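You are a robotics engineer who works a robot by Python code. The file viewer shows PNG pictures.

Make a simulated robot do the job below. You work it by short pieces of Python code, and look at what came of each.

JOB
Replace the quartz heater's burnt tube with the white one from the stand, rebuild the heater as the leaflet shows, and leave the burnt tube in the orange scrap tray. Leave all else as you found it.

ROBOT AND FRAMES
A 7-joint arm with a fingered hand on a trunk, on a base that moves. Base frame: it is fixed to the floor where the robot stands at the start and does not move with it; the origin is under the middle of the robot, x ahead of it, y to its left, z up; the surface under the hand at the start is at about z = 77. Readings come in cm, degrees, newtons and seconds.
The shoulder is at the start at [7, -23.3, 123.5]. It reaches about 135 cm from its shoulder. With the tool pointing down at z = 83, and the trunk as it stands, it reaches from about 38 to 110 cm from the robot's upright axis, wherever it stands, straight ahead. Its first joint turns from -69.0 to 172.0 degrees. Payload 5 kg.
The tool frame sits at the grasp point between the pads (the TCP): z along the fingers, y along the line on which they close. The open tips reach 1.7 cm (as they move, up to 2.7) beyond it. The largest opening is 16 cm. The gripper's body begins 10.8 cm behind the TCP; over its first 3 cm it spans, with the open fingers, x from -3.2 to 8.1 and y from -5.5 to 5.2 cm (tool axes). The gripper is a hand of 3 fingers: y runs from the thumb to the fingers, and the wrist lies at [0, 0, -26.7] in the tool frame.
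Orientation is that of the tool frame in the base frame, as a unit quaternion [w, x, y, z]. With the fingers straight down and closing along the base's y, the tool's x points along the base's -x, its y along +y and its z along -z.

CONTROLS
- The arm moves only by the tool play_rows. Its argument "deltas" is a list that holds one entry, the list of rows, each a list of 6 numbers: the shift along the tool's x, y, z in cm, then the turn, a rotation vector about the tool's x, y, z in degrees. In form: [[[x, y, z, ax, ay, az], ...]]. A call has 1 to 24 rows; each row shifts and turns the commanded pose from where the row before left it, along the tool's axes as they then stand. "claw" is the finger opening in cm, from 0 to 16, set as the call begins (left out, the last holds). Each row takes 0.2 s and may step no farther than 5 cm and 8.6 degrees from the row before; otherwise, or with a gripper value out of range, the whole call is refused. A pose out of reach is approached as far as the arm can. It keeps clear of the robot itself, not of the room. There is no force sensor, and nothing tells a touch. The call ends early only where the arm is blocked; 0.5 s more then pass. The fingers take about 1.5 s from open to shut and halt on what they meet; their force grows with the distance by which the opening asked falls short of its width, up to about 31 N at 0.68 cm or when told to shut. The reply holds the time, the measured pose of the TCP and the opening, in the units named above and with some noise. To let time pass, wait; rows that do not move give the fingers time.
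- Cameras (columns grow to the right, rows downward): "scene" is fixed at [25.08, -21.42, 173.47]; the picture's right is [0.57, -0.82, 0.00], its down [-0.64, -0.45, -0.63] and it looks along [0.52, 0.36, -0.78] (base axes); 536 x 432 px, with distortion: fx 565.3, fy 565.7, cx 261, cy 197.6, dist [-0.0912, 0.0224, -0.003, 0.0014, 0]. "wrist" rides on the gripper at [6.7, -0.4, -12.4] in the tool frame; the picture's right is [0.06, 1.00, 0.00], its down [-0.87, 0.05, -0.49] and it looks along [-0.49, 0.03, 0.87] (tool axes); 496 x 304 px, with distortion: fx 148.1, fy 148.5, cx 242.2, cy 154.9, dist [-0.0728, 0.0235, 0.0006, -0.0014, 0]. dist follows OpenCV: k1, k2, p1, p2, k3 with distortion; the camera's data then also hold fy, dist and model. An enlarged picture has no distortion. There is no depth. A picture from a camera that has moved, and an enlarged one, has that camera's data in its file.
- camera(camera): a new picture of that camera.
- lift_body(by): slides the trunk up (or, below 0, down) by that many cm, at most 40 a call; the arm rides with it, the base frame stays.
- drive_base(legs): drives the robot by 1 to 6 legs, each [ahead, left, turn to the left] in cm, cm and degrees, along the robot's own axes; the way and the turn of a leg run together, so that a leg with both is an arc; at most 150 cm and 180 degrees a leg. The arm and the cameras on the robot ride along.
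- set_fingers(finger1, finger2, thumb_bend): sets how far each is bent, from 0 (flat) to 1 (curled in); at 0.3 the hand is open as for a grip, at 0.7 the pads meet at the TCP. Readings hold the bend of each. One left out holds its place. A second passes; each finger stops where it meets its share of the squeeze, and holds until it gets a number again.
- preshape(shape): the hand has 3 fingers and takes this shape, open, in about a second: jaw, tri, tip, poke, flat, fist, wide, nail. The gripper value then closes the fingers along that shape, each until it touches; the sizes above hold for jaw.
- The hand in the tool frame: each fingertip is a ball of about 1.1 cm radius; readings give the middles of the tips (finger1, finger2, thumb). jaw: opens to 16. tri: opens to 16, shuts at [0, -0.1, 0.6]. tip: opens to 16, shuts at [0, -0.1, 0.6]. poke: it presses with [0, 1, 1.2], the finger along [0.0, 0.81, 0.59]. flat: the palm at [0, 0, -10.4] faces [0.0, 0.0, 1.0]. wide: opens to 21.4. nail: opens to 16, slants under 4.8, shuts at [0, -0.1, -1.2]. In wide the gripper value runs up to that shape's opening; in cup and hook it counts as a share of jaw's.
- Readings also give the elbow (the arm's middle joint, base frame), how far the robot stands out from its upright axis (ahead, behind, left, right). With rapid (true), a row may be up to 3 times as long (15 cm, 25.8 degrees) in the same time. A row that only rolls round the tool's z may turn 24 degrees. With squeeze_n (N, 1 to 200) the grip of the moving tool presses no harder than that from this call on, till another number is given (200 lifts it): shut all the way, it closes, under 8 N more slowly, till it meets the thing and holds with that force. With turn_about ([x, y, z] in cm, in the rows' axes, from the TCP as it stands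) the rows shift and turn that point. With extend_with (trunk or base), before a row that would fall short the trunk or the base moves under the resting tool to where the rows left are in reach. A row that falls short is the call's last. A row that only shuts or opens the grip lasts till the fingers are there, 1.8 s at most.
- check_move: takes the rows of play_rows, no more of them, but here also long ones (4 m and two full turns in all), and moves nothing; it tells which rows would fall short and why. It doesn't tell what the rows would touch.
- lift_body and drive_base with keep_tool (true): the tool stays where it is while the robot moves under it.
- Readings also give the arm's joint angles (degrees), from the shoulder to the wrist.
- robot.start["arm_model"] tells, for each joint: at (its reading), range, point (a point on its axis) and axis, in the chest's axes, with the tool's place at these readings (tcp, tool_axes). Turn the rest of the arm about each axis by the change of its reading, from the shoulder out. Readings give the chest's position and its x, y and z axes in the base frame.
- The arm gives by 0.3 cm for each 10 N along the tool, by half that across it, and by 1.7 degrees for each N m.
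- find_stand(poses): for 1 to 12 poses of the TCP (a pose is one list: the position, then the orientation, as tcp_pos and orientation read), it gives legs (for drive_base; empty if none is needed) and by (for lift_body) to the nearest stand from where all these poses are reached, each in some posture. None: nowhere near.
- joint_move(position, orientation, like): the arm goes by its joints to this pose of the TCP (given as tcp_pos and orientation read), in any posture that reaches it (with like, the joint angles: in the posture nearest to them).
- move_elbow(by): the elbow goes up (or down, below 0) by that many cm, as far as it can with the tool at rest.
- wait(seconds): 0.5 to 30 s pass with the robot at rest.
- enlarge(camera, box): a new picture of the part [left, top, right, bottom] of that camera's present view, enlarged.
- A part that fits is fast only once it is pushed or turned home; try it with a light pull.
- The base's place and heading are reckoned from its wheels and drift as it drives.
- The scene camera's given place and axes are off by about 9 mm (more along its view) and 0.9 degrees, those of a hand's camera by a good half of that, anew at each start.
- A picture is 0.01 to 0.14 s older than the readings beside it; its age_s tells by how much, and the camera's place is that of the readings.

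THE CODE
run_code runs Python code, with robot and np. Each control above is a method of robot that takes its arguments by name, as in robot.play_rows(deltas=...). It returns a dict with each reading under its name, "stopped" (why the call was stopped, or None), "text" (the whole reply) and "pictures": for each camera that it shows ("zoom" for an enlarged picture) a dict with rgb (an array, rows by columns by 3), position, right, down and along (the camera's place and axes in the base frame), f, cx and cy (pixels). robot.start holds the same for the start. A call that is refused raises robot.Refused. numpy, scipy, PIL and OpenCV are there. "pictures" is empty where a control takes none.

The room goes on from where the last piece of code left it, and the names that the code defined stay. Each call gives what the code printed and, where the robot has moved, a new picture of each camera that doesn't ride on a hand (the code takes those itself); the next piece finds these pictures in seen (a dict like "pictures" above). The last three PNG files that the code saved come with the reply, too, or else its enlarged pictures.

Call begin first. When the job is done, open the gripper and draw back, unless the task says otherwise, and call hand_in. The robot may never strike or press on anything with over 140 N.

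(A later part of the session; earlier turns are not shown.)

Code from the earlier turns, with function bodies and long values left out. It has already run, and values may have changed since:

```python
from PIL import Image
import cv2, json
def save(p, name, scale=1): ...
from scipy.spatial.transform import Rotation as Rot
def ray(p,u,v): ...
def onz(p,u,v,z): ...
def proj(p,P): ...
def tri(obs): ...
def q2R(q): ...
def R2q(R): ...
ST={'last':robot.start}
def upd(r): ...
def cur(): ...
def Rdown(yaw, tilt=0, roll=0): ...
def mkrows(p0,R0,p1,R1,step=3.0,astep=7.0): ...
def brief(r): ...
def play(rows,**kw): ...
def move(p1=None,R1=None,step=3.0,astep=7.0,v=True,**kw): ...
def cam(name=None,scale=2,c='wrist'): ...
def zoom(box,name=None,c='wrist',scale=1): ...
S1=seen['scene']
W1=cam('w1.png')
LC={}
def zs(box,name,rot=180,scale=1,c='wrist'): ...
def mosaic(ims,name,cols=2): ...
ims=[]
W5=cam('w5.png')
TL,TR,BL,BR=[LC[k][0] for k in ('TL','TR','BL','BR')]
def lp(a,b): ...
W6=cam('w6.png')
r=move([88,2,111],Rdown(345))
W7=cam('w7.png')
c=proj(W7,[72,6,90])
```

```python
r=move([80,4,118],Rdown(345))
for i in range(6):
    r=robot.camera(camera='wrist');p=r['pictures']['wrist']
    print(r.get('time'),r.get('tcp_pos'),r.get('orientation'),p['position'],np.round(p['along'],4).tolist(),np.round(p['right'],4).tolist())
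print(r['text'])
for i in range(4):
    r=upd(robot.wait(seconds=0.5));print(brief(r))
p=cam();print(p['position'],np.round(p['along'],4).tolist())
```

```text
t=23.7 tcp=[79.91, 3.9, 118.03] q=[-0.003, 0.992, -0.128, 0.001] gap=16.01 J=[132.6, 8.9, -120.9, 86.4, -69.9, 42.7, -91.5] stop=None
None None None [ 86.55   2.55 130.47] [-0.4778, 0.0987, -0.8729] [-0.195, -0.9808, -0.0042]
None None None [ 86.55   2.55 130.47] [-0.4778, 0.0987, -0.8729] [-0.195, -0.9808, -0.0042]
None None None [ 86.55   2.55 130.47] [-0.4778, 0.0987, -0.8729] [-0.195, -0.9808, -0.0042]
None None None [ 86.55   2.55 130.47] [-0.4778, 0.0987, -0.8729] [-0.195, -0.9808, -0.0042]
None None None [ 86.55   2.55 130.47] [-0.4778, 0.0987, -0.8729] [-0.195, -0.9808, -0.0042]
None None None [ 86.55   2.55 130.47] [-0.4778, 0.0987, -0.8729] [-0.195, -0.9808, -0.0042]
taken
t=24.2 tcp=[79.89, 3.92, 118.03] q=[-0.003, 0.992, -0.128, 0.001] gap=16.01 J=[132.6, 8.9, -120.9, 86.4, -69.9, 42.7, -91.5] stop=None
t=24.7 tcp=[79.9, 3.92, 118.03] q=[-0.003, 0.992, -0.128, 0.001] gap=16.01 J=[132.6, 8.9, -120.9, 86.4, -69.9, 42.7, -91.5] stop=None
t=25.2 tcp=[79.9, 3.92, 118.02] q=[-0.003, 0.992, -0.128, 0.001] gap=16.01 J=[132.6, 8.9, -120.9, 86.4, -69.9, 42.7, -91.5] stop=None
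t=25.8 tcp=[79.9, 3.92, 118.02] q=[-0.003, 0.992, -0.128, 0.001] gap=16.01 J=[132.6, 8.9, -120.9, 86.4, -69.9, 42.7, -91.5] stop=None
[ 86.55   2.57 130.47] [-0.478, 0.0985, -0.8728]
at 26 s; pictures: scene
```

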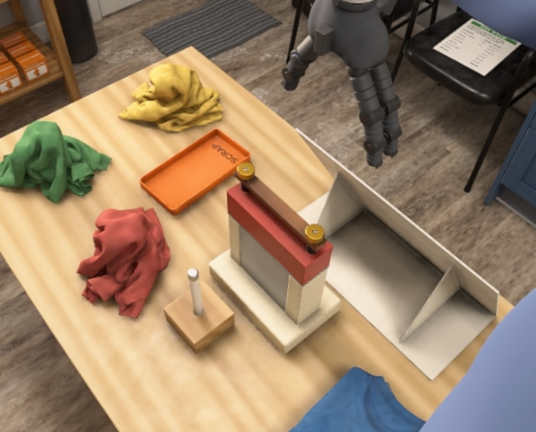

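```python
from scipy import ndimage as ndi
def zat(p,P,hw=42,c='wrist'):
    u,v=proj(p,P); W,H=(496,304) if c=='wrist' else (536,432)
    hh=hw*H/W
    u=min(max(u,hw),W-hw); v=min(max(v,hh),H-hh)
    return zoom([round(u-hw),round(v-hh),round(u+hw),round(v+hh)],c=c)
def find_bore(z,near=None):
    hsv=cv2.cvtColor(z['rgb'],cv2.COLOR_RGB2HSV).astype(int)
    m=(hsv[...,0]>=14)&(hsv[...,0]<=34)&(hsv[...,1]>150)&(hsv[...,2]>110)
    m=ndi.binary_closing(m,iterations=1)
    holes=ndi.binary_fill_holes(m)&~m
    lab,n=ndi.label(holes);best=None
    for k in range(1,n+1):
        ys,xs=np.nonzero(lab==k)
        if len(xs)<30 or len(xs)>3000: continue
        ev=np.linalg.eigvalsh(np.cov(xs,ys))
        if ev[1]/max(ev[0],1e-6)>6: continue
        c=np.array([xs.mean(),ys.mean()])
        d=np.linalg.norm(c-near) if near is not None else -len(xs)
        if d<70 and (best is None or d<best[0]): best=(d,c,len(xs))
    return None if best is None else best[1]
NA=np.array([67.85,-1.17,108.]);NB=onz(S1,246,169.5,108);print(NB)
CAL=[];thumbs=[]
def calview():
    p=cam()
    for k,P in (('A',NA),('B',NB)):
        u,v=proj(p,P)
        if not(10<u<486 and 8<v<250): continue
        z=zat(p,P); c=find_bore(z,proj(z,P))
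        if c is not None:
            CAL.append((k,z,c,cur()))
            im=z['rgb'].copy();cv2.drawMarker(im,(int(round(c[0])),int(round(c[1]))),(0,0,255),cv2.MARKER_CROSS,9,1)
            x,y=int(c[0]),int(c[1]);im=np.pad(im,((60,60),(60,60),(0,0)));thumbs.append(im[y:y+120,x:x+120])
        print(k,c,end='; ')
    print()
calview()
for P,yaw in [([70,6,115],345),([66,6,114],345),([69,1,114],300),([68,-1,113],255),([72,13,114],255),([70,6,121],255),([72,8,114],210),([71,6,114],165),([76,5,114],165),([70,6,122],165),([72,12,114],120),([70,6,118],100)]:
    move(P,Rdown(yaw),v=False);r=upd(robot.wait(seconds=0.5));print(brief(r));calview()
mosaic(thumbs,'m0.png',8)
```

```text
[ 71.96  14.26 108.  ]
A None; B None; 
t=27.6 tcp=[70.06, 6.01, 115.01] q=[0.002, 0.992, -0.129, 0.001] gap=16.01 J=[132.5, 12.4, -114.3, 101.3, -68.1, 37.4, -78.0] stop=None
A None; B None; 
t=29.7 tcp=[65.91, 6.03, 113.95] q=[-0.001, 0.991, -0.133, 0.001] gap=16.01 J=[132.1, 14.0, -111.7, 107.2, -67.8, 35.5, -72.4] stop=None
A None; B None; 
t=32.1 tcp=[69.14, 1.17, 113.94] q=[0.002, 0.865, -0.501, -0.002] gap=16.01 J=[131.4, 17.7, -113.7, 105.5, -70.1, 35.2, -34.2] stop=None
A None; B None; 
t=34.4 tcp=[67.9, -1.16, 113.16] q=[0.0, -0.61, 0.792, -0.003] gap=16.01 J=[130.9, 20.2, -113.0, 108.7, -70.8, 33.2, 11.2] stop=None
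A None; B None; 
t=36.3 tcp=[72.15, 12.88, 114.15] q=[0.002, -0.609, 0.793, 0.004] gap=16.01 J=[128.3, 6.3, -111.4, 93.5, -70.5, 36.8, 11.5] stop=None
B None; 
t=38.1 tcp=[70.01, 6.32, 120.96] q=[0.0, -0.609, 0.793, -0.004] gap=16.01 J=[136.5, 11.4, -114.3, 98.1, -70.5, 42.5, 9.1] stop=None
A [190.52 151.57]; B None; 
t=40.5 tcp=[71.92, 7.99, 113.93] q=[-0.001, -0.256, 0.967, 0.0] gap=16.01 J=[129.7, 10.5, -113.3, 97.5, -69.8, 36.6, 55.7] stop=None
A [269.07 212.26]; B None; 
t=42.8 tcp=[71.01, 5.78, 114.05] q=[0.002, 0.128, 0.992, -0.001] gap=16.01 J=[130.1, 12.7, -112.9, 100.2, -70.2, 35.6, 100.6] stop=None
A None; B None; 
t=44.1 tcp=[75.97, 5.17, 113.99] q=[-0.001, 0.133, 0.991, 0.004] gap=16.01 J=[129.4, 11.3, -116.2, 93.4, -70.0, 37.4, 95.1] stop=None
A None; B None; 
t=45.9 tcp=[70.01, 6.03, 121.97] q=[-0.002, 0.129, 0.992, -0.001] gap=16.01 J=[137.3, 11.5, -114.7, 97.4, -70.7, 44.0, 97.9] stop=None
A [292.88 153.77]; B None; 
t=48.3 tcp=[72.2, 11.9, 113.99] q=[0.0, 0.501, 0.866, -0.001] gap=16.01 J=[129.2, 6.7, -112.6, 94.3, -69.9, 37.4, 146.5] stop=None
A None; B [295.5 122.7]; 
t=49.9 tcp=[70.0, 5.93, 117.92] q=[0.003, 0.642, 0.767, 0.002] gap=16.01 J=[133.4, 12.7, -112.7, 100.2, -70.6, 38.8, 165.6] stop=None
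A None; B None;
at 50 s; pictures: scene, m0.png
```

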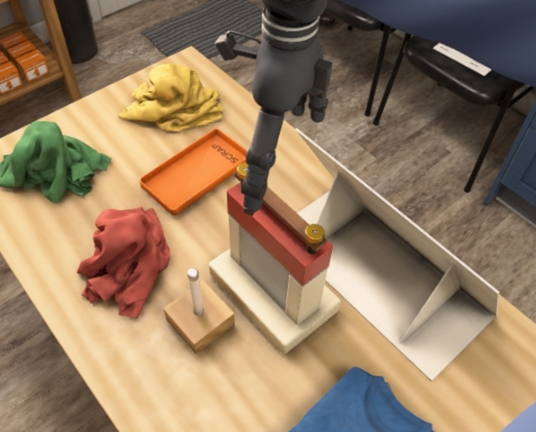

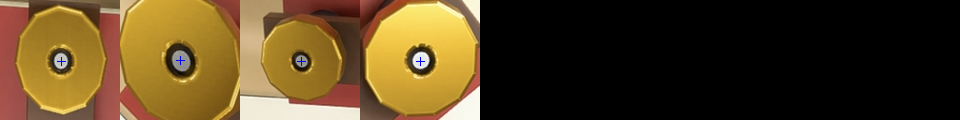

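```python
p=cam('w0.png')
ims=[]
for P in (NA,NB):
    z=zat(p,P);im=z['rgb'].copy();c=proj(z,P);cv2.drawMarker(im,(int(c[0]),int(c[1])),(0,0,255),cv2.MARKER_CROSS,15,1);ims.append(im)
    hsv=cv2.cvtColor(z['rgb'],cv2.COLOR_RGB2HSV).astype(int)
    m=(hsv[...,0]>=14)&(hsv[...,0]<=34)&(hsv[...,1]>150)&(hsv[...,2]>110)
    ims.append(np.stack([m*255]*3,-1).astype('uint8'))
    print(z['f'],z['cx'],z['cy'],z['rgb'].shape,c)
mosaic(ims,'m0.png')
```

```text
858.9 378.7 134.4 (305, 496, 3) [251.38 151.08]
807.5 81.5 657.8 (305, 496, 3) [244.66 156.94]
at 50 s; pictures: w0.png, m0.png
```

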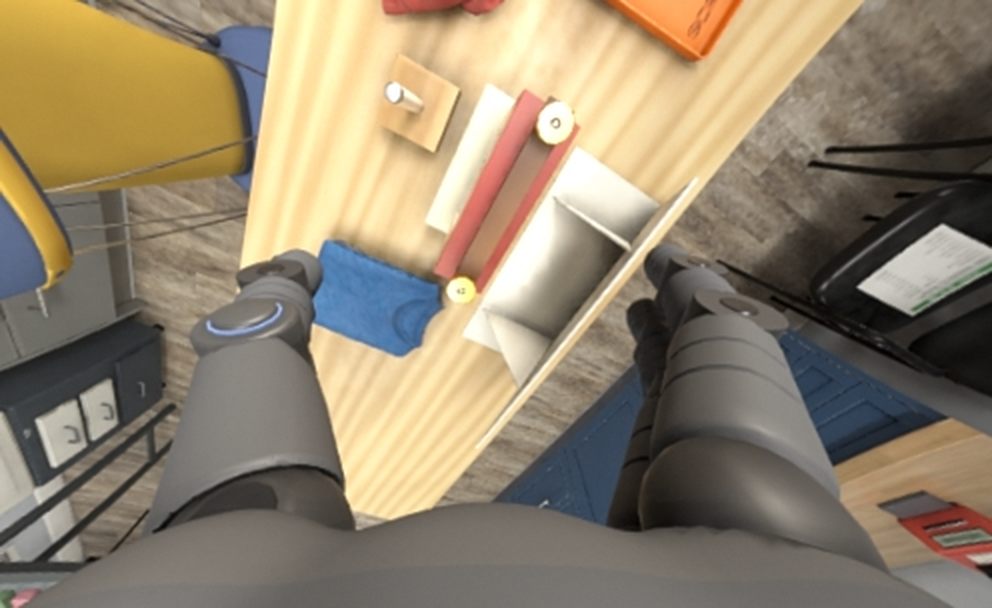

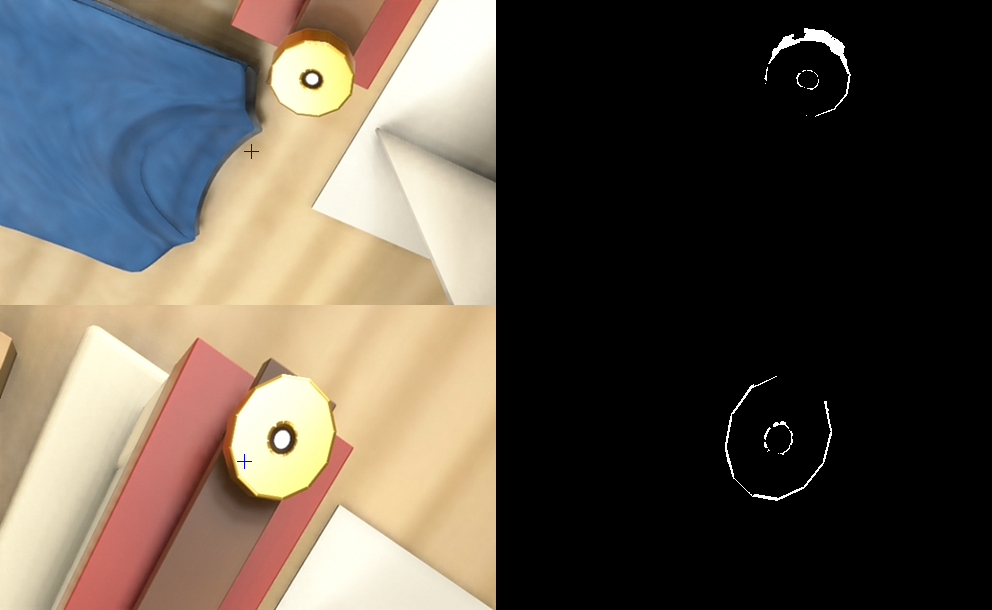

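```python
def find_tip(z,near,maxd=130):
    g=z['rgb'].astype(float).mean(2);best=None
    for th in (110,90,130,70):
        dark=g<th
        holes=ndi.binary_fill_holes(dark)&~dark
        lab,n=ndi.label(holes)
        for k in range(1,n+1):
            ys,xs=np.nonzero(lab==k)
            if len(xs)<25 or len(xs)>1500: continue
            ev=np.linalg.eigvalsh(np.cov(xs,ys))
            if ev[1]/max(ev[0],1e-6)>5: continue
            if len(xs)/(4*np.pi*np.sqrt(ev[0]*ev[1]))<0.93: continue
            col=z['rgb'][ys,xs].mean(0)
            if col[0]-col[2]>35: continue
            c=np.array([xs.mean(),ys.mean()]);d=np.linalg.norm(c-near)
            if d<maxd and (best is None or d<best[0]): best=(d,c)
        if best: return best[1]
    return None
old=[(k,z,find_tip(z,c),T) for k,z,c,T in CAL]
for k,P in (('A',NA),('B',NB)):
    z=zat(p,P);old.append((k,z,find_tip(z,proj(z,P)),cur()))
NA,e=tri([(z,*c) for k,z,c,T in old if k=='A']);print(NA,e)
NB,e=tri([(z,*c) for k,z,c,T in old if k=='B']+[(S1,246,169.5)]);print(NB,e)
CAL=old;thumbs=[];RAW=[]
def calview():
    p=cam()
    for k,P in (('A',NA),('B',NB)):
        u,v=proj(p,P)
        if not(10<u<486 and 8<v<250): continue
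        z=zat(p,P); c=find_tip(z,proj(z,P),60);RAW.append((k,z,cur()))
        if c is not None:
            CAL.append((k,z,c,cur()))
            im=z['rgb'].copy();cv2.drawMarker(im,(int(round(c[0])),int(round(c[1]))),(0,0,255),cv2.MARKER_CROSS,9,1)
            x,y=int(c[0]),int(c[1]);im=np.pad(im,((60,60),(60,60),(0,0)));thumbs.append(im[y:y+120,x:x+120])
        print(k,c,end='; ')
    print()
for P,yaw in [([71,12,111],120),([69,3,112],110),([70,6,120],165),([76,5,112],165),([68,7,111],165),([72,8,111],210),([70,6,119],255),([72,13,111],255),([68,-1,111],255),([69,1,111],300),([66,6,111],345),([74,5,111],345),([70,6,120],345)]:
    move(P,Rdown(yaw),v=False);r=upd(robot.wait(seconds=0.5));print(brief(r));calview()
mosaic(thumbs,'m0.png',8)
```

```text
[ 69.4   -2.04 100.64] [0.18, 0.36, 0.18, 0.07]
[ 72.86  15.1  106.54] [0.21, 0.08, 0.14]
t=52.3 tcp=[70.98, 12.18, 111.07] q=[-0.001, 0.5, 0.866, -0.002] gap=16.01 J=[129.6, 6.2, -115.3, 97.4, -64.7, 36.4, 150.5] stop=None
A [227.01 193.65]; B [233.07 139.15]; 
t=54.1 tcp=[68.89, 2.88, 111.93] q=[-0.002, 0.571, 0.821, 0.001] gap=16.01 J=[131.4, 15.7, -115.5, 106.0, -66.2, 34.5, 158.5] stop=None
A [260.68 159.37]; B [219.59 170.85]; 
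t=56.7 tcp=[70.03, 6.19, 120.09] q=[-0.001, 0.135, 0.991, 0.001] gap=16.01 J=[140.2, 10.1, -120.5, 99.6, -61.7, 45.1, 103.1] stop=None
A [258.07 154.47]; B [208.88 138.05]; 
t=58.5 tcp=[76.01, 4.78, 112.01] q=[0.002, 0.131, 0.991, -0.001] gap=16.01 J=[133.9, 8.6, -125.3, 95.9, -58.7, 39.9, 99.9] stop=None
A [233.19 121.67]; B None; 
t=60.1 tcp=[67.94, 7.15, 110.76] q=[-0.002, 0.127, 0.992, 0.0] gap=16.01 J=[134.1, 10.3, -119.6, 105.7, -58.6, 36.3, 108.7] stop=None
A [237.85 192.93]; B None; 
t=62.4 tcp=[71.94, 7.85, 111.15] q=[0.0, -0.255, 0.967, -0.002] gap=16.01 J=[137.3, 5.8, -127.4, 100.5, -51.0, 40.7, 63.5] stop=None
A [235.49 145.53]; B None; 
t=64.6 tcp=[69.93, 6.08, 119.07] q=[0.003, -0.61, 0.792, -0.001] gap=16.01 J=[144.5, 7.6, -128.0, 101.6, -50.6, 46.8, 17.2] stop=None
A [242.99 168.79]; B None; 
t=66.5 tcp=[72.06, 12.92, 111.02] q=[0.0, -0.609, 0.793, 0.0] gap=16.01 J=[136.6, 1.5, -126.4, 97.1, -49.8, 42.0, 20.5] stop=None
B None; 
t=69.2 tcp=[68.18, -1.07, 111.19] q=[-0.002, -0.61, 0.793, 0.002] gap=16.01 J=[139.5, 15.2, -127.7, 110.6, -52.9, 37.1, 16.5] stop=None
A None; B None; 
t=72.1 tcp=[68.88, 1.23, 110.72] q=[-0.004, 0.865, -0.502, 0.0] gap=16.01 J=[139.6, 12.6, -128.8, 109.0, -50.2, 37.4, -26.7] stop=None
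A None; B None; 
t=74.4 tcp=[66.09, 5.77, 111.06] q=[0.001, 0.991, -0.13, 0.0] gap=16.01 J=[141.5, 8.4, -127.7, 109.8, -46.7, 38.9, -65.9] stop=None
A [242.04 144.88]; B None; 
t=76.7 tcp=[73.96, 4.92, 111.14] q=[0.001, 0.991, -0.13, 0.0] gap=16.01 J=[137.5, 7.0, -130.1, 99.7, -50.3, 41.1, -74.8] stop=None
A [235.  201.5]; B None; 
t=78.5 tcp=[69.88, 6.06, 119.82] q=[0.001, 0.991, -0.13, 0.0] gap=16.01 J=[143.8, 7.9, -126.3, 100.6, -53.8, 47.4, -74.4] stop=None
A [227.27 158.37]; B None;
at 78 s; pictures: scene, m0.png
```

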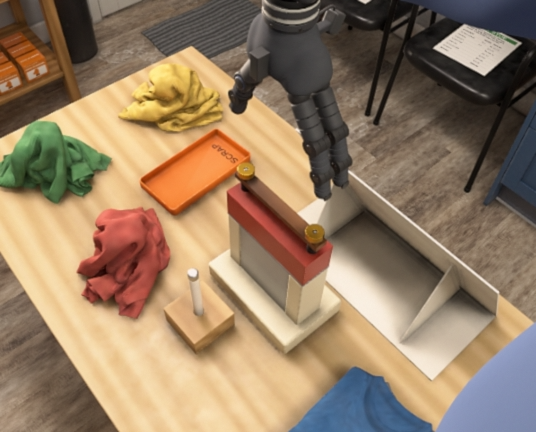

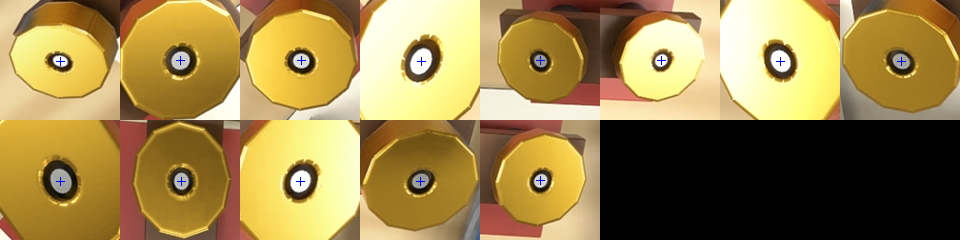

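```python
from scipy.optimize import least_squares
OBS=[(k,z,c) for k,z,c,T in old if c is not None]
for k,z,T in RAW:
    c=find_tip(z,proj(z,NA if k=='A' else NB),400)
    if c is not None: OBS.append((k,z,c))
print([o[0] for o in OBS])
def corr(p,d):
    M=np.stack([p['right'],p['down'],p['along']],1)
    U,_,Vt=np.linalg.svd(M);M=U@Vt
    M2=M@Rot.from_rotvec(np.radians(d[3:6])).as_matrix()
    q=dict(p);q['position']=np.array(p['position'])+M@d[:3];q['right'],q['down'],q['along']=M2.T
    return q
def res(x):
    out=[]
    for k,z,c in OBS:
        P=x[6:9] if k=='A' else x[9:12]
        q=corr(z,x[:6]);out+=list((proj(q,P)-c)/z['f']*np.linalg.norm(P-q['position']))
    return np.array(out)
x0=np.r_[np.zeros(6),69,-1.5,102,73,16,102]
s=least_squares(res,x0,loss='soft_l1',f_scale=0.05)
print(s.x);e=res(s.x).reshape(-1,2);print(np.round(e,3).tolist())
J=s.jac;print(np.sqrt(np.diag(np.linalg.inv(J.T@J)))*np.median(np.abs(e))*1.5)
```

```text
['A', 'A', 'A', 'B', 'A', 'B', 'A', 'B', 'A', 'B', 'A', 'B', 'A', 'A', 'A', 'A', 'A', 'A', 'A', 'A', 'B', 'A', 'B', 'A', 'B', 'A', 'B', 'A', 'B', 'A', 'B', 'A', 'B', 'A', 'A', 'B', 'A', 'B', 'A', 'B', 'A', 'B']
[ -0.09   1.86  -2.1   -0.76   0.52   0.03  69.54  -0.65 107.99  73.47  14.39 107.98]
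[[-0.117, 0.115], [0.016, 0.022], [0.016, -0.011], [-0.063, -0.03], [-0.055, -0.024], [0.007, -0.073], [-0.026, -0.006], [-0.024, 0.016], [0.032, -0.095], [0.032, -0.065], [-0.123, 0.07], [-0.151, 0.057], [0.003, 0.016], [0.021, -0.021], [-0.033, 0.069], [0.084, -0.013], [0.005, -0.016], [-0.019, 0.057], [0.057, 0.006], [-0.026, -0.006], [-0.024, 0.016], [0.032, -0.095], [0.032, -0.065], [-0.123, 0.07], [-0.151, 0.057], [0.003, 0.016], [-0.042, 0.033], [0.021, -0.021], [0.064, -0.027], [-0.033, 0.069], [-0.079, 0.006], [0.084, -0.013], [0.1, 0.013], [0.033, -0.044], [0.042, -0.029], [0.064, -0.035], [0.005, -0.016], [0.007, -0.027], [-0.019, 0.057], [0.005, 0.068], [0.057, 0.006], [-0.004, -0.03]]
[0.06 0.91 1.6  0.12 0.15 0.12 0.02 0.02 1.84 0.03 0.02 1.85]
at 78 s; pictures: none, as the robot has not moved
```

```python
D=s.x[:6].copy();NA=s.x[6:9].copy();NB=s.x[9:12].copy()
seenids=set();O2=[]
for o in OBS:
    if id(o[1]) not in seenids: seenids.add(id(o[1]));O2.append(o)
OBS=O2
def calview():
    p=corr(cam(),D)
    for k,P in (('A',NA),('B',NB)):
        u,v=proj(p,P)
        if not(10<u<486 and 8<v<250): continue
        z=zat(p,P); c=find_tip(z,proj(corr(z,D),P),120)
        if c is not None: OBS.append((k,z,c))
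        print(k,c,end='; ')
    print()
for P,R in [([70,6,115],Rdown(345,25)),([72,6,115],Rdown(345,-20)),([70,6,117],Rdown(255,0,20)),([70,6,117],Rdown(255,0,-20)),([70,6,115],Rdown(255,-20)),([70,6,115],Rdown(255,20)),([70,6,115],Rdown(165,20)),([70,6,115],Rdown(165,-25))]:
    ck=robot.check_move(deltas=[mkrows(*cur(),P,R,20,40)])['text']
    if 'every row' not in ck: print('skip',ck[:150]);continue
    move(P,R,v=False);r=upd(robot.wait(seconds=0.5));print(brief(r));calview()
s=least_squares(res,s.x,loss='soft_l1',f_scale=0.05)
print(s.x);e=res(s.x).reshape(-1,2);print(np.round(e,2).tolist())
J=s.jac;print(np.sqrt(np.diag(np.linalg.inv(J.T@J)))*np.median(np.abs(e))*1.5)
```

```text
t=80.8 tcp=[70.07, 6.23, 114.86] q=[0.027, 0.968, -0.129, 0.213] gap=16.01 J=[146.9, 3.8, -125.6, 114.9, -53.9, 18.7, -61.1] stop=None
A [236.55 191.94]; B [254.52 192.1 ]; 
t=83.6 tcp=[72.05, 5.96, 115.2] q=[-0.022, 0.977, -0.129, -0.171] gap=16.01 J=[134.9, 6.7, -130.7, 89.5, -52.9, 64.3, -82.3] stop=None
A [252.96 123.28]; B [249.76 121.81]; 
t=88.0 tcp=[69.94, 6.0, 116.88] q=[0.107, -0.601, 0.78, -0.136] gap=16.01 J=[137.8, 10.6, -113.4, 111.0, -68.8, 20.4, 21.4] stop=None
A [279.86 152.54]; B [274.25 155.17]; 
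t=90.3 tcp=[69.83, 5.93, 117.11] q=[-0.105, -0.597, 0.783, 0.136] gap=16.01 J=[130.9, 10.4, -119.4, 89.6, -69.2, 59.7, 1.6] stop=None
A [217.84 155.26]; B [226.75 153.44]; 
t=92.9 tcp=[70.19, 5.85, 115.04] q=[0.135, -0.602, 0.78, 0.106] gap=16.01 J=[127.9, 26.5, -109.3, 110.9, -54.7, 26.5, 17.6] stop=None
A [240.5  101.12]; B None; 
t=95.1 tcp=[69.81, 6.1, 115.1] q=[-0.136, -0.598, 0.783, -0.104] gap=16.01 J=[138.6, -5.5, -128.2, 91.2, -74.7, 51.9, 1.7] stop=None
A [246.54 190.07]; B [248.11 172.46]; 
t=99.3 tcp=[70.15, 5.93, 114.83] q=[-0.174, 0.125, 0.977, 0.018] gap=16.01 J=[128.4, 10.6, -118.3, 89.6, -70.6, 57.6, 90.5] stop=None
A [252.2 182.5]; B [237.57 181.1 ]; 
t=101.7 tcp=[70.0, 6.18, 115.09] q=[0.215, 0.13, 0.968, -0.024] gap=16.01 J=[138.3, 9.0, -115.0, 114.3, -67.4, 14.5, 116.0] stop=None
A [245.89 120.94]; B [254.71 123.29]; 
[  0.     0.68  -0.02  -0.79   0.29   0.03  69.54  -0.66 105.61  73.49  14.38 105.61]
[[-0.09, 0.09], [-0.02, 0.02], [0.04, -0.01], [-0.05, -0.01], [-0.06, -0.02], [0.0, -0.08], [-0.0, -0.01], [-0.02, 0.03], [0.02, -0.08], [0.04, -0.06], [-0.12, 0.07], [-0.13, 0.07], [-0.02, 0.01], [0.01, -0.02], [-0.06, 0.06], [0.11, -0.06], [0.0, -0.04], [-0.0, 0.05], [0.09, -0.01], [-0.04, 0.02], [0.06, -0.0], [-0.09, 0.01], [0.07, -0.0], [0.01, -0.07], [0.05, -0.05], [0.09, -0.07], [-0.01, -0.05], [0.01, 0.05], [0.02, -0.05], [0.01, -0.01], [0.06, 0.0], [-0.06, 0.08], [-0.03, 0.09], [-0.09, 0.12], [-0.07, 0.04], [0.01, -0.03], [0.0, 0.01], [0.14, 0.04], [0.0, -0.01], [0.02, 0.04], [0.01, 0.06], [-0.06, 0.08], [0.0, -0.16], [0.05, -0.14]]
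[0.09 0.08 0.06 0.18 0.22 0.15 0.02 0.03 0.07 0.03 0.03 0.08]
at 102 s; pictures: scene, 249_zoom.png, 254_zoom.png, 255_zoom.png
```

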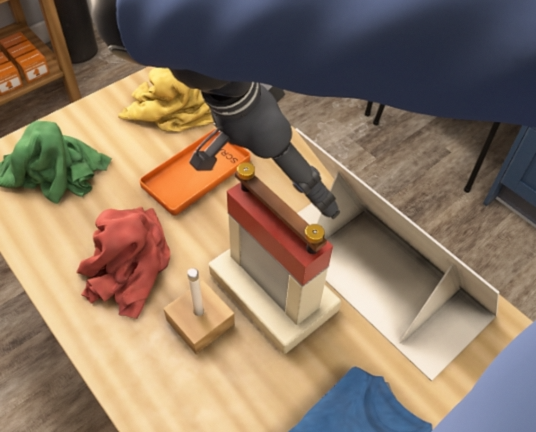

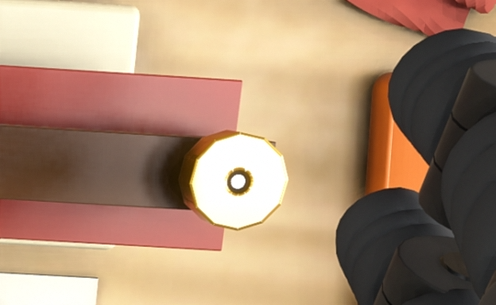

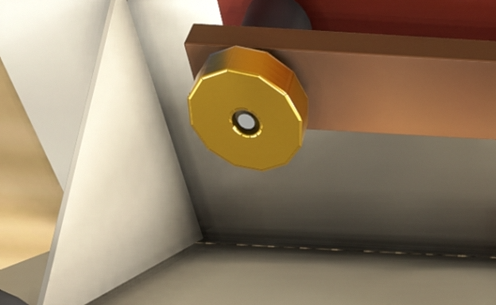

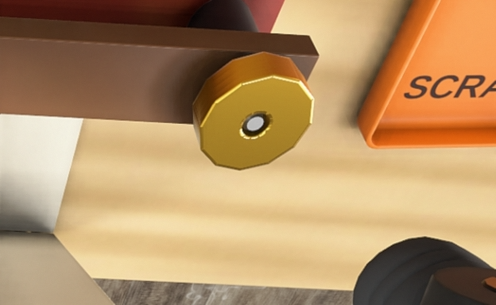

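```python
D=s.x[:6].copy();NA=s.x[6:9].copy();NB=s.x[9:12].copy()
r=move([66,-16,116],Rdown(255))
for sh in ('tri','tip','nail','jaw'):
    r=upd(robot.preshape(shape=sh));print(sh,r['finger_gap'],r['fingertips'],r['bend'])
    for c in (5,3,1.5,0):
        r=upd(robot.play_rows(deltas=[[[0]*6]],claw=c));print('  ',c,r['finger_gap'],r['fingertips'],r['bend'])
        if c==1.5: 
            p=cam();ims.append(zoom([242-70,155-50,242+70,155+36])['rgb'])
mosaic(ims[-4:],'m0.png')
Sc=cam(c='scene')
za=zat(Sc,NA-[0,0,2],45,'scene');zb=zat(Sc,NB-[0,0,2],45,'scene')
mosaic([za['rgb'],zb['rgb']],'m1.png')
```

```text
t=105.0 tcp=[65.9, -16.15, 115.92] q=[-0.002, -0.608, 0.794, -0.001] gap=16.01 J=[143.2, 30.7, -126.8, 115.7, -66.2, 37.2, 3.1] stop=None
tri 16.01 [[1.51, 8.99, 0.63], [-1.51, 9.01, 0.62], [0.03, -9.23, 0.43]] [0.3, 0.3, 0.3]
   5 5.0 [[1.53, 3.39, 0.58], [-1.5, 3.41, 0.51], [0.01, -3.54, 0.43]] [0.58, 0.58, 0.57]
   3 2.75 [[1.5, 2.1, 0.48], [-1.49, 2.09, 0.51], [-0.02, -2.07, 0.19]] [0.65, 0.65, 0.64]
   1.5 1.47 [[1.57, 1.85, 0.6], [-1.58, 1.81, 0.59], [0.0, -1.86, 0.49]] [0.66, 0.66, 0.66]
   0 0.01 [[1.57, 0.52, 0.52], [-1.51, 0.52, 0.53], [-0.04, -0.65, 0.31]] [0.72, 0.72, 0.7]
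tip 15.9 [[1.48, 8.11, 1.04], [-1.47, 8.13, 0.96], [0.01, -8.64, 0.77]] [0.34, 0.34, 0.32]
   5 5.04 [[1.53, 3.48, 0.61], [-1.46, 3.44, 0.61], [0.0, -3.57, 0.41]] [0.58, 0.58, 0.57]
   3 2.81 [[1.51, 2.19, 0.53], [-1.48, 2.18, 0.45], [0.01, -2.27, 0.33]] [0.64, 0.64, 0.64]
   1.5 1.6 [[1.41, 1.76, 0.66], [-1.51, 1.66, 0.63], [0.02, -1.74, 0.31]] [0.67, 0.67, 0.66]
   0 0.0 [[1.52, 0.48, 0.34], [-1.5, 0.53, 0.35], [0.0, -0.25, 0.2]] [0.72, 0.72, 0.71]
nail 15.98 [[1.57, 8.81, 0.8], [-1.52, 8.85, 0.83], [-0.02, -8.39, 0.76]] [0.31, 0.31, 0.32]
   5 4.98 [[1.5, 3.4, -1.05], [-1.44, 3.41, -1.0], [0.07, -3.76, -1.04]] [0.62, 0.62, 0.5]
   3 2.78 [[1.46, 2.39, -1.23], [-1.5, 2.37, -1.13], [-0.02, -2.54, -1.4]] [0.69, 0.69, 0.53]
   1.5 1.48 [[1.48, 1.78, -1.24], [-1.49, 1.78, -1.17], [0.0, -1.87, -1.33]] [0.72, 0.72, 0.57]
   0 0.03 [[1.54, 0.28, -1.4], [-1.45, 0.33, -1.39], [0.02, -0.49, -1.67]] [0.77, 0.77, 0.87]
jaw 15.95 [[1.49, 8.43, 0.91], [-1.55, 8.43, 0.86], [0.03, -8.66, 0.66]] [0.33, 0.33, 0.33]
   5 4.99 [[1.58, 3.52, 0.59], [-1.47, 3.52, 0.62], [0.0, -3.56, 0.53]] [0.58, 0.58, 0.58]
   3 2.88 [[1.5, 2.42, 0.63], [-1.47, 2.35, 0.57], [0.05, -2.45, 0.42]] [0.64, 0.64, 0.63]
   1.5 1.38 [[1.41, 1.7, 0.55], [-1.48, 1.73, 0.64], [0.01, -1.81, 0.46]] [0.67, 0.67, 0.67]
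   0 0.01 [[1.47, 0.48, 0.53], [-1.47, 0.52, 0.5], [-0.05, -0.53, 0.25]] [0.72, 0.72, 0.71]
at 134 s; pictures: scene, m0.png, m1.png
```

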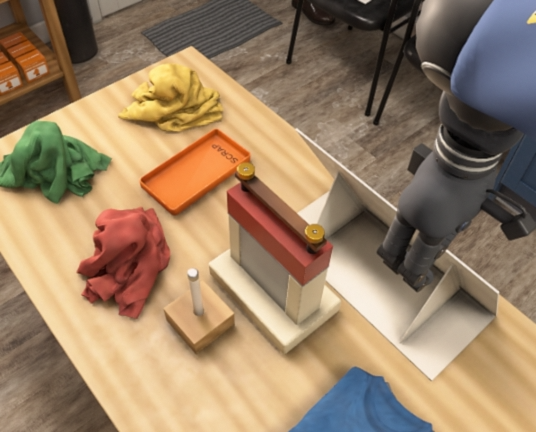

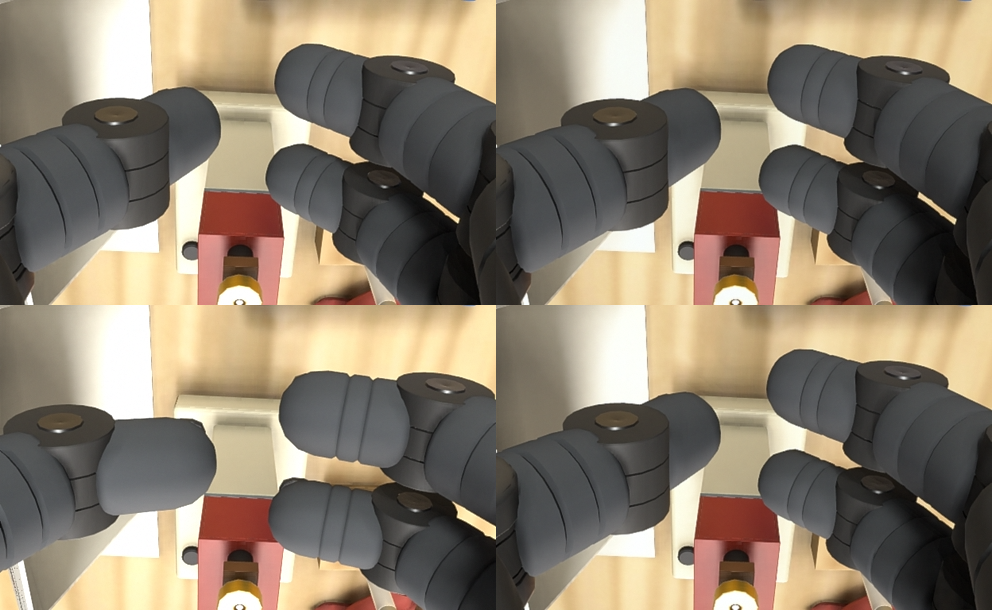

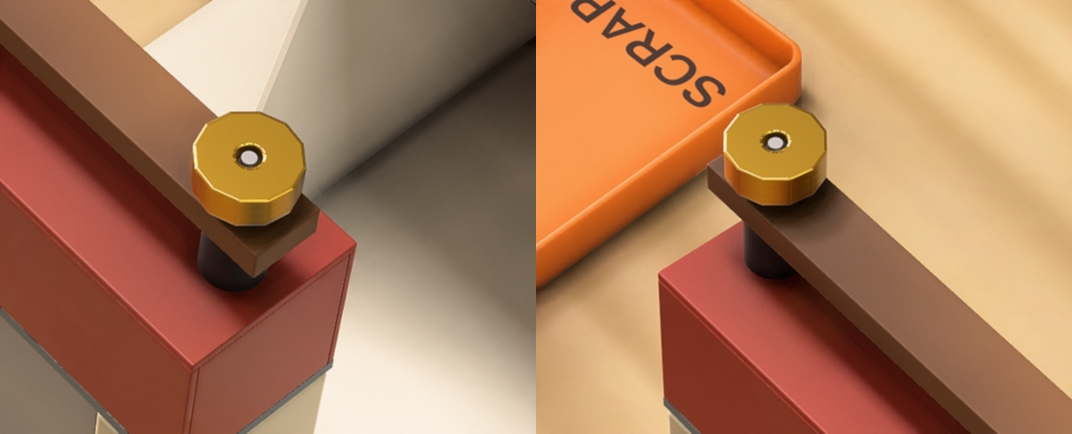

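```python
U=(NB-NA);U[2]=0;HALF=np.linalg.norm(U)/2;U/=np.linalg.norm(U);N=np.array([U[1],-U[0],0]);C0=(NA+NB)/2;C0[2]=0
def H(a,n,z): return C0+a*U+n*N+np.array([0,0,z])
def toH(P): d=np.array(P)-C0; return np.array([d@U,d@N,d[2]])
YAW=np.degrees(np.arctan2(U[1],U[0]));print(HALF,YAW,C0)
z0=dict(za);z0.update(f=1054.1,cx=270.1,cy=107.5)
names=['hl','hw','hzt','hzb','Hl','Hw','Hzt','Hzb','pzb','bl','bn0','bn1','bzt']
x0=np.r_[np.zeros(6),9,1.2,104.4,103.5,9.3,2.8,101.5,96.5,96.2,10,-5,7,80]
def res2(x):
    g=dict(zip(names,x[6:]));o=[]
    def a(z,P,uv,w=1): o.extend(w*(proj(corr(z,x[:6]),P)-uv)/z['f']*85)
    a(za,NA,find_tip(za,np.array([249,157])),3);a(zb,NB,find_tip(zb,np.array([239,142])),3)
    a(za,H(-g['hl'],-g['hw'],g['hzt']),(256,259));a(za,H(-g['hl'],g['hw'],g['hzt']),(319,206))
    a(za,H(-g['hl'],-g['hw'],g['hzb']),(255,277));a(za,H(-g['hl'],g['hw'],g['hzb']),(317,229))
    a(zb,H(g['hl'],-g['hw'],g['hzt']),(171,166));a(zb,H(g['hl'],-g['hw'],g['hzb']),(172,187))
    a(za,H(-g['Hl'],-g['Hw'],g['Hzt']),(192,366));a(za,H(-g['Hl'],g['Hw'],g['Hzt']),(356,243))
    a(za,H(-g['Hl'],g['Hw'],g['Hzb']),(334,362));a(za,H(-g['Hl'],g['Hw'],g['pzb']),(333,369))
    a(zb,H(g['Hl'],-g['Hw'],g['Hzt']),(122,274));a(zb,H(g['Hl'],-g['Hw'],g['Hzb']),(128,400));a(zb,H(g['Hl'],-g['Hw'],g['pzb']),(128,406))
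    a(z0,H(g['bl'],g['bn0'],g['bzt']),(172,230),.3);a(z0,H(-g['bl'],g['bn0'],g['bzt']),(315,386),.3);a(z0,H(-g['bl'],g['bn1'],g['bzt']),(421,299),.3)
    o.extend(x[:3]/0.6*0.05);o.extend(x[3:6]/0.6*0.05)
    return np.array(o)
s2=least_squares(res2,x0);DS=s2.x[:6].copy();G=dict(zip(names,np.round(s2.x[6:],2)));print(DS,G);print(res2(s2.x))
def hit_n(p,u,v,n):  # intersect with the plane n=const
    o,d=ray(p,u,v);t=(n-(o-C0)@N)/(d@N);return toH(o+t*d)
def hit_a(p,u,v,a):
    o,d=ray(p,u,v);t=(a-(o-C0)@U)/(d@U);return toH(o+t*d)
print('base bottom',hit_n(corr(z0,DS),316,403,G['bn0']))
zc=corr(za,DS)
print('nut L,R,near,far',[toH(onz(zc,*uv,105.6)) for uv in [(191,158),(306,158),(249,201),(249,110)]])
for z in (104.2,104.4,104.6): print(z,toH(onz(zc,247,225,z)))
print('spacer',[toH(onz(zc,*uv,G['Hzt'])) for uv in [(197,264),(268,268),(232,292)]])
```

```text
7.777025652370785 75.27784330337218 [71.51  6.86  0.  ]
[-0.24 -0.19  2.12 -0.49  0.67 -0.38] {'hl': np.float64(9.36), 'hw': np.float64(1.1), 'hzt': np.float64(104.12), 'hzb': np.float64(103.24), 'Hl': np.float64(9.38), 'Hw': np.float64(2.88), 'Hzt': np.float64(100.93), 'Hzb': np.float64(95.2), 'pzb': np.float64(94.88), 'bl': np.float64(10.79), 'bn0': np.float64(-6.94), 'bn1': np.float64(6.76), 'bzt': np.float64(81.36)}
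[-0.01 -0.02  0.02  0.03 -0.01 -0.05  0.03  0.07 -0.06 -0.01 -0.01 -0.   -0.01 -0.02 -0.02 -0.    0.03  0.03  0.04 -0.   -0.02 -0.01 -0.02 -0.03
 -0.01 -0.02  0.02  0.    0.02  0.02 -0.01  0.01  0.   -0.01  0.    0.   -0.02 -0.02  0.18 -0.04  0.06 -0.03]
base bottom [-11.13  -6.94  78.09]
nut L,R,near,far [array([ -6.9,  -1.1, 105.6]), array([ -8.69,   1.05, 105.6 ]), array([ -8.71,  -0.89, 105.6 ]), array([ -6.76,   0.99, 105.6 ])]
104.2 [ -8.58  -0.66 104.2 ]
104.4 [ -8.67  -0.77 104.4 ]
104.6 [ -8.75  -0.87 104.6 ]
spacer [array([ -7.21,  -0.71, 100.93]), array([ -8.46,   0.59, 100.93]), array([ -8.4 ,  -0.61, 100.93])]
at 134 s; pictures: none, as the robot has not moved
```

```python
r=move([56,-8,116],Rdown(YAW+180),claw=16)
def err(P,R):
    p,Rr=cur();return np.array(P)-p,np.degrees((R*Rr.inv()).as_rotvec())
T=(np.array([56,-8,116.]),Rdown(YAW+180))
print(err(*T))
for i in range(3):
    move(*T,v=False);print(ST['last']['time'],err(*T))
for d in ([0.05,0,0],)*3+([-0.05,0,0],)*3+([0,0.05,0],)*3+([0,0,0.05],)*3:
    r=upd(robot.play_rows(deltas=[[list(d)+[0,0,0]]]));print(d,r['time'],err(*T))
Wm=corr(cam('w0.png'),D)
def ortho(p,z,x0=25,x1=115,y0=-75,y1=65,s=7):
    xs=np.arange(x1,x0,-1/s);ys=np.arange(y1,y0,-1/s)
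    X,Y=np.meshgrid(xs,ys,indexing='ij');P=np.stack([X,Y,X*0+z],-1).reshape(-1,3)
    uv=proj(p,P).reshape(X.shape+(2,)).astype('float32')
    im=cv2.remap(p['rgb'],uv[...,0],uv[...,1],cv2.INTER_CUBIC)
    for x in range(int(np.ceil(x0/10))*10,x1,10): cv2.line(im,(0,int((x1-x)*s)),(im.shape[1],int((x1-x)*s)),(0,0,0),1);cv2.putText(im,str(x),(2,int((x1-x)*s)-2),0,0.45,(0,0,255),1)
    for y in range(int(np.ceil(y0/10))*10,y1,10): cv2.line(im,(int((y1-y)*s),0),(int((y1-y)*s),im.shape[0]),(0,0,0),1);cv2.putText(im,str(y),(int((y1-y)*s)+2,12),0,0.45,(0,0,255),1)
    return im
Image.fromarray(ortho(corr(S1,DS),77.5)).save('o0.png')
Image.fromarray(ortho(corr(W1,D),77.5)).save('o1.png')
```

```text
t=135.5 tcp=[56.07, -8.08, 115.97] q=[-0.001, -0.61, 0.793, -0.003] gap=16.01 J=[143.9, 28.2, -117.7, 126.2, -62.7, 37.5, 20.3] stop=None
(array([-0.07,  0.08,  0.03]), array([0.34, 0.12, 0.14]))
136.2 (array([0.12, 0.02, 0.04]), array([-0.38, -0.44, -0.34]))
136.6 (array([-0.05,  0.06,  0.01]), array([-0.14,  0.18,  0.07]))
137.1 (array([ 0.02, -0.03,  0.11]), array([0.02, 0.16, 0.07]))
[0.05, 0, 0] 137.4 (array([ 0.01, -0.04,  0.11]), array([0.02, 0.16, 0.07]))
[0.05, 0, 0] 137.9 (array([-0.02, -0.11, -0.07]), array([0.02, 0.16, 0.07]))
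[0.05, 0, 0] 138.1 (array([-0.03, -0.12, -0.06]), array([0.02, 0.16, 0.07]))
[-0.05, 0, 0] 138.4 (array([-0.02, -0.12, -0.06]), array([0.02, 0.16, 0.07]))
[-0.05, 0, 0] 138.8 (array([-0.03, -0.16, -0.04]), array([0.02, 0.16, 0.07]))
[-0.05, 0, 0] 139.2 (array([-0.02, -0.04,  0.01]), array([0.02, 0.16, 0.07]))
[0, 0.05, 0] 139.5 (array([-0.03, -0.04,  0.01]), array([0.02, 0.16, 0.07]))
[0, 0.05, 0] 140.3 (array([ 0.05, -0.09, -0.13]), array([0.02, 0.16, 0.07]))
[0, 0.05, 0] 141.0 (array([ 0.19, -0.15,  0.04]), array([0.02, 0.16, 0.07]))
[0, 0, 0.05] 141.3 (array([ 0.17, -0.19,  0.07]), array([0.02, 0.16, 0.07]))
[0, 0, 0.05] 141.8 (array([ 0.12, -0.14,  0.05]), array([0.02, 0.16, 0.07]))
[0, 0, 0.05] 142.1 (array([ 0.12, -0.14,  0.04]), array([0.02, 0.16, 0.07]))
at 142 s; pictures: scene, w0.png, o0.png, o1.png
```

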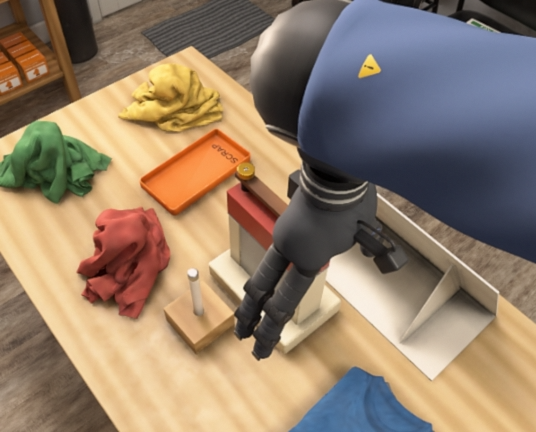

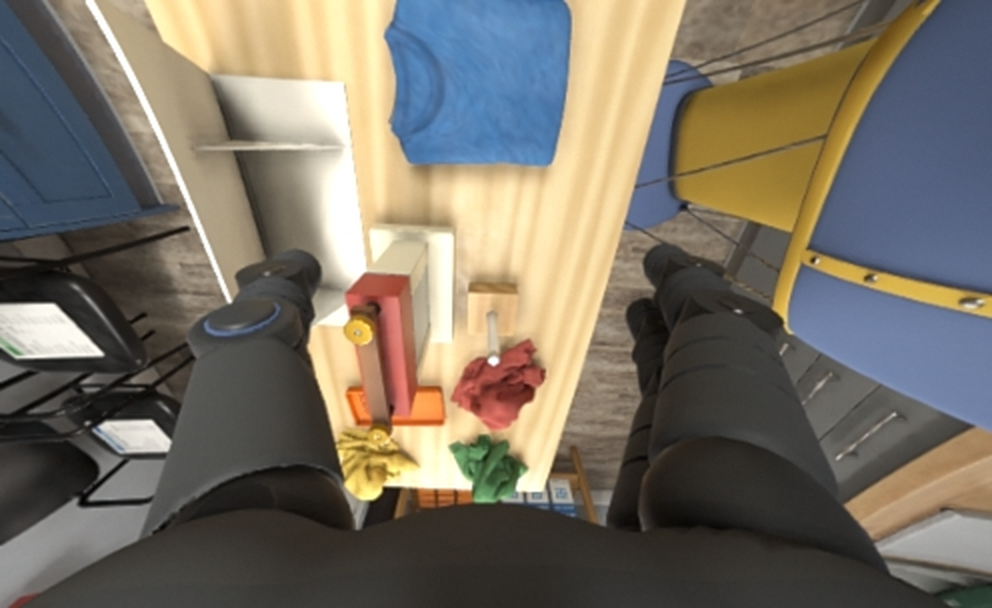

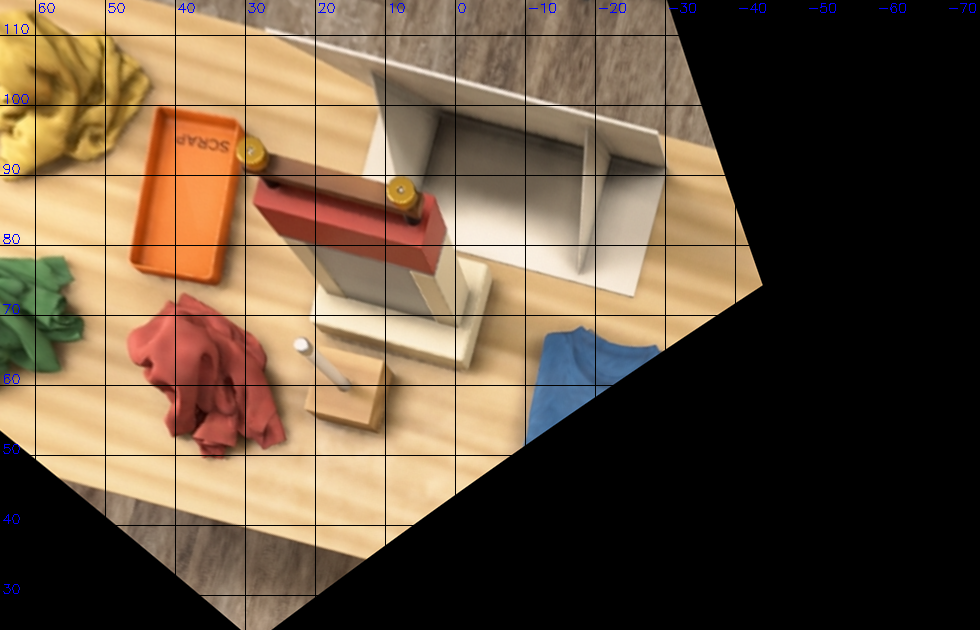

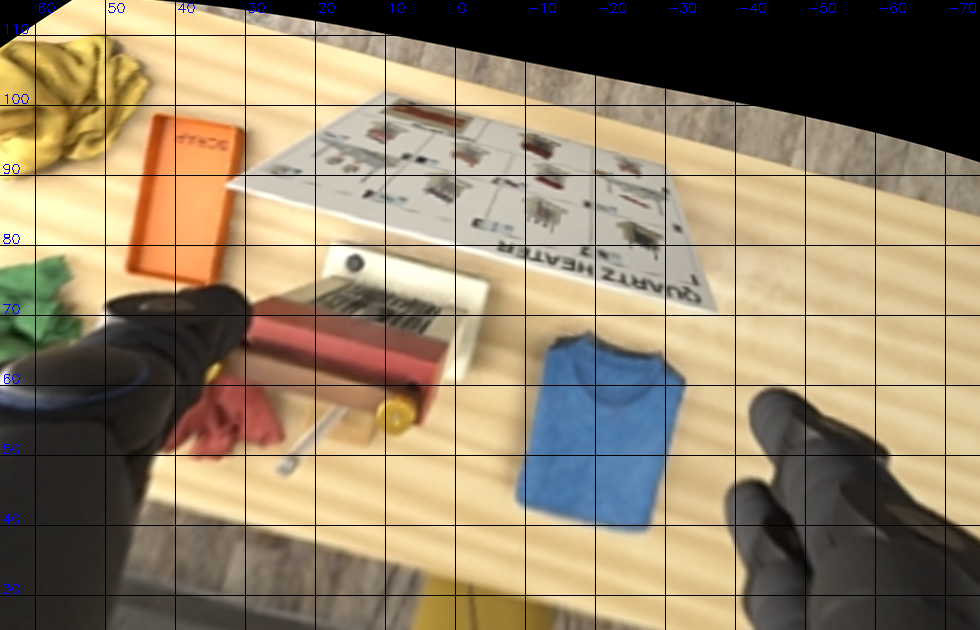

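```python
R0=Rdown(YAW+180)
r=move(NA+[0,0,4],R0,claw=5)
def tipest(P,z=None):
    p=corr(cam(),D);zz=corr(zat(p,P),D);c=find_tip(zz,proj(zz,P),80)
    return None if c is None else onz(zz,*c,P[2] if z is None else z)
for d in ([0,0,0],)*2+([0.05,0,0],)*4+([-0.05,0,0],)*4+([0,0.05,0],)*3+([0,-0.15,0],)*2+([0,0.15,0],)*2+([0,0,0.15],)*2+([0,0,-0.15],)*2:
    r=upd(robot.play_rows(deltas=[[list(d)+[0,0,0]]]));p,R=cur()
    print(d,r['time'],R0.inv().apply(p-NA),np.degrees((R0.inv()*R).as_rotvec()),'nut est',R0.inv().apply(tipest(NA)-NA))
p=corr(cam('w0.png'),D);z=zat(p,NA,60);save(z,'z0.png')
```

```text
t=144.1 tcp=[69.57, -0.64, 109.54] q=[0.0, -0.611, 0.792, 0.0] gap=5.39 J=[133.7, 16.9, -122.1, 108.5, -60.4, 33.8, 13.3] stop=None
[0, 0, 0] 144.7 [-0.02 -0.01 -3.96] [ 0.    0.   -0.02] nut est [0.07 0.04 0.  ]
[0, 0, 0] 145.0 [-0.02 -0.01 -3.96] [ 0.    0.   -0.02] nut est [0.07 0.05 0.  ]
[0.05, 0, 0] 145.3 [-0.01 -0.   -3.96] [ 0.    0.   -0.02] nut est [0.07 0.05 0.  ]
[0.05, 0, 0] 145.8 [ 0.23 -0.06 -3.94] [ 0.    0.   -0.02] nut est [ 0.03 -0.12  0.  ]
[0.05, 0, 0] 146.1 [ 0.23 -0.06 -3.94] [ 0.    0.   -0.02] nut est [ 0.03 -0.11  0.  ]
[0.05, 0, 0] 146.5 [ 0.17  0.1  -3.89] [ 0.    0.   -0.02] nut est [0.04 0.04 0.  ]
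[-0.05, 0, 0] 146.8 [ 0.16  0.1  -3.9 ] [ 0.    0.   -0.02] nut est [0.03 0.04 0.  ]
[-0.05, 0, 0] 147.1 [ 0.16  0.1  -3.9 ] [ 0.    0.   -0.02] nut est [0.03 0.03 0.  ]
[-0.05, 0, 0] 147.5 [ 0.07  0.08 -3.95] [ 0.    0.   -0.02] nut est [0.05 0.09 0.  ]
[-0.05, 0, 0] 147.8 [ 0.08  0.1  -3.94] [ 0.    0.   -0.02] nut est [0.05 0.1  0.  ]
[0, 0.05, 0] 149.2 [ 0.08  0.03 -4.17] [ 0.    0.   -0.02] nut est [0.07 0.02 0.  ]
[0, 0.05, 0] 149.7 [-0.01  0.21 -3.96] [ 0.    0.   -0.02] nut est [0.07 0.01 0.  ]
[0, 0.05, 0] 150.0 [-0.01  0.2  -3.96] [ 0.    0.   -0.02] nut est [0.07 0.01 0.  ]
[0, -0.15, 0] 150.8 [ 0.15 -0.02 -4.11] [ 0.    0.   -0.02] nut est [-0.08 -0.01  0.  ]
[0, -0.15, 0] 151.4 [ 0.06  0.01 -4.07] [ 0.    0.   -0.02] nut est [-0.05 -0.05  0.  ]
[0, 0.15, 0] 151.8 [ 0.08  0.17 -3.96] [ 0.    0.   -0.02] nut est [0.04 0.11 0.  ]
[0, 0.15, 0] 152.3 [ 0.06  0.25 -3.97] [ 0.    0.   -0.02] nut est [-0.03  0.05  0.  ]
[0, 0, 0.15] 152.8 [ 0.07  0.26 -3.97] [ 0.    0.   -0.02] nut est [ 0.01 -0.02  0.  ]
[0, 0, 0.15] 153.3 [ 0.07  0.21 -3.65] [ 0.    0.   -0.02] nut est [ 0.11 -0.05  0.  ]
[0, 0, -0.15] 154.0 [ 0.03  0.15 -3.93] [ 0.    0.   -0.02] nut est [0.06 0.04 0.  ]
[0, 0, -0.15] 154.5 [-0.02  0.18 -3.97] [ 0.    0.   -0.02] nut est [0.13 0.01 0.  ]
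at 155 s; pictures: scene, w0.png, z0.png
```

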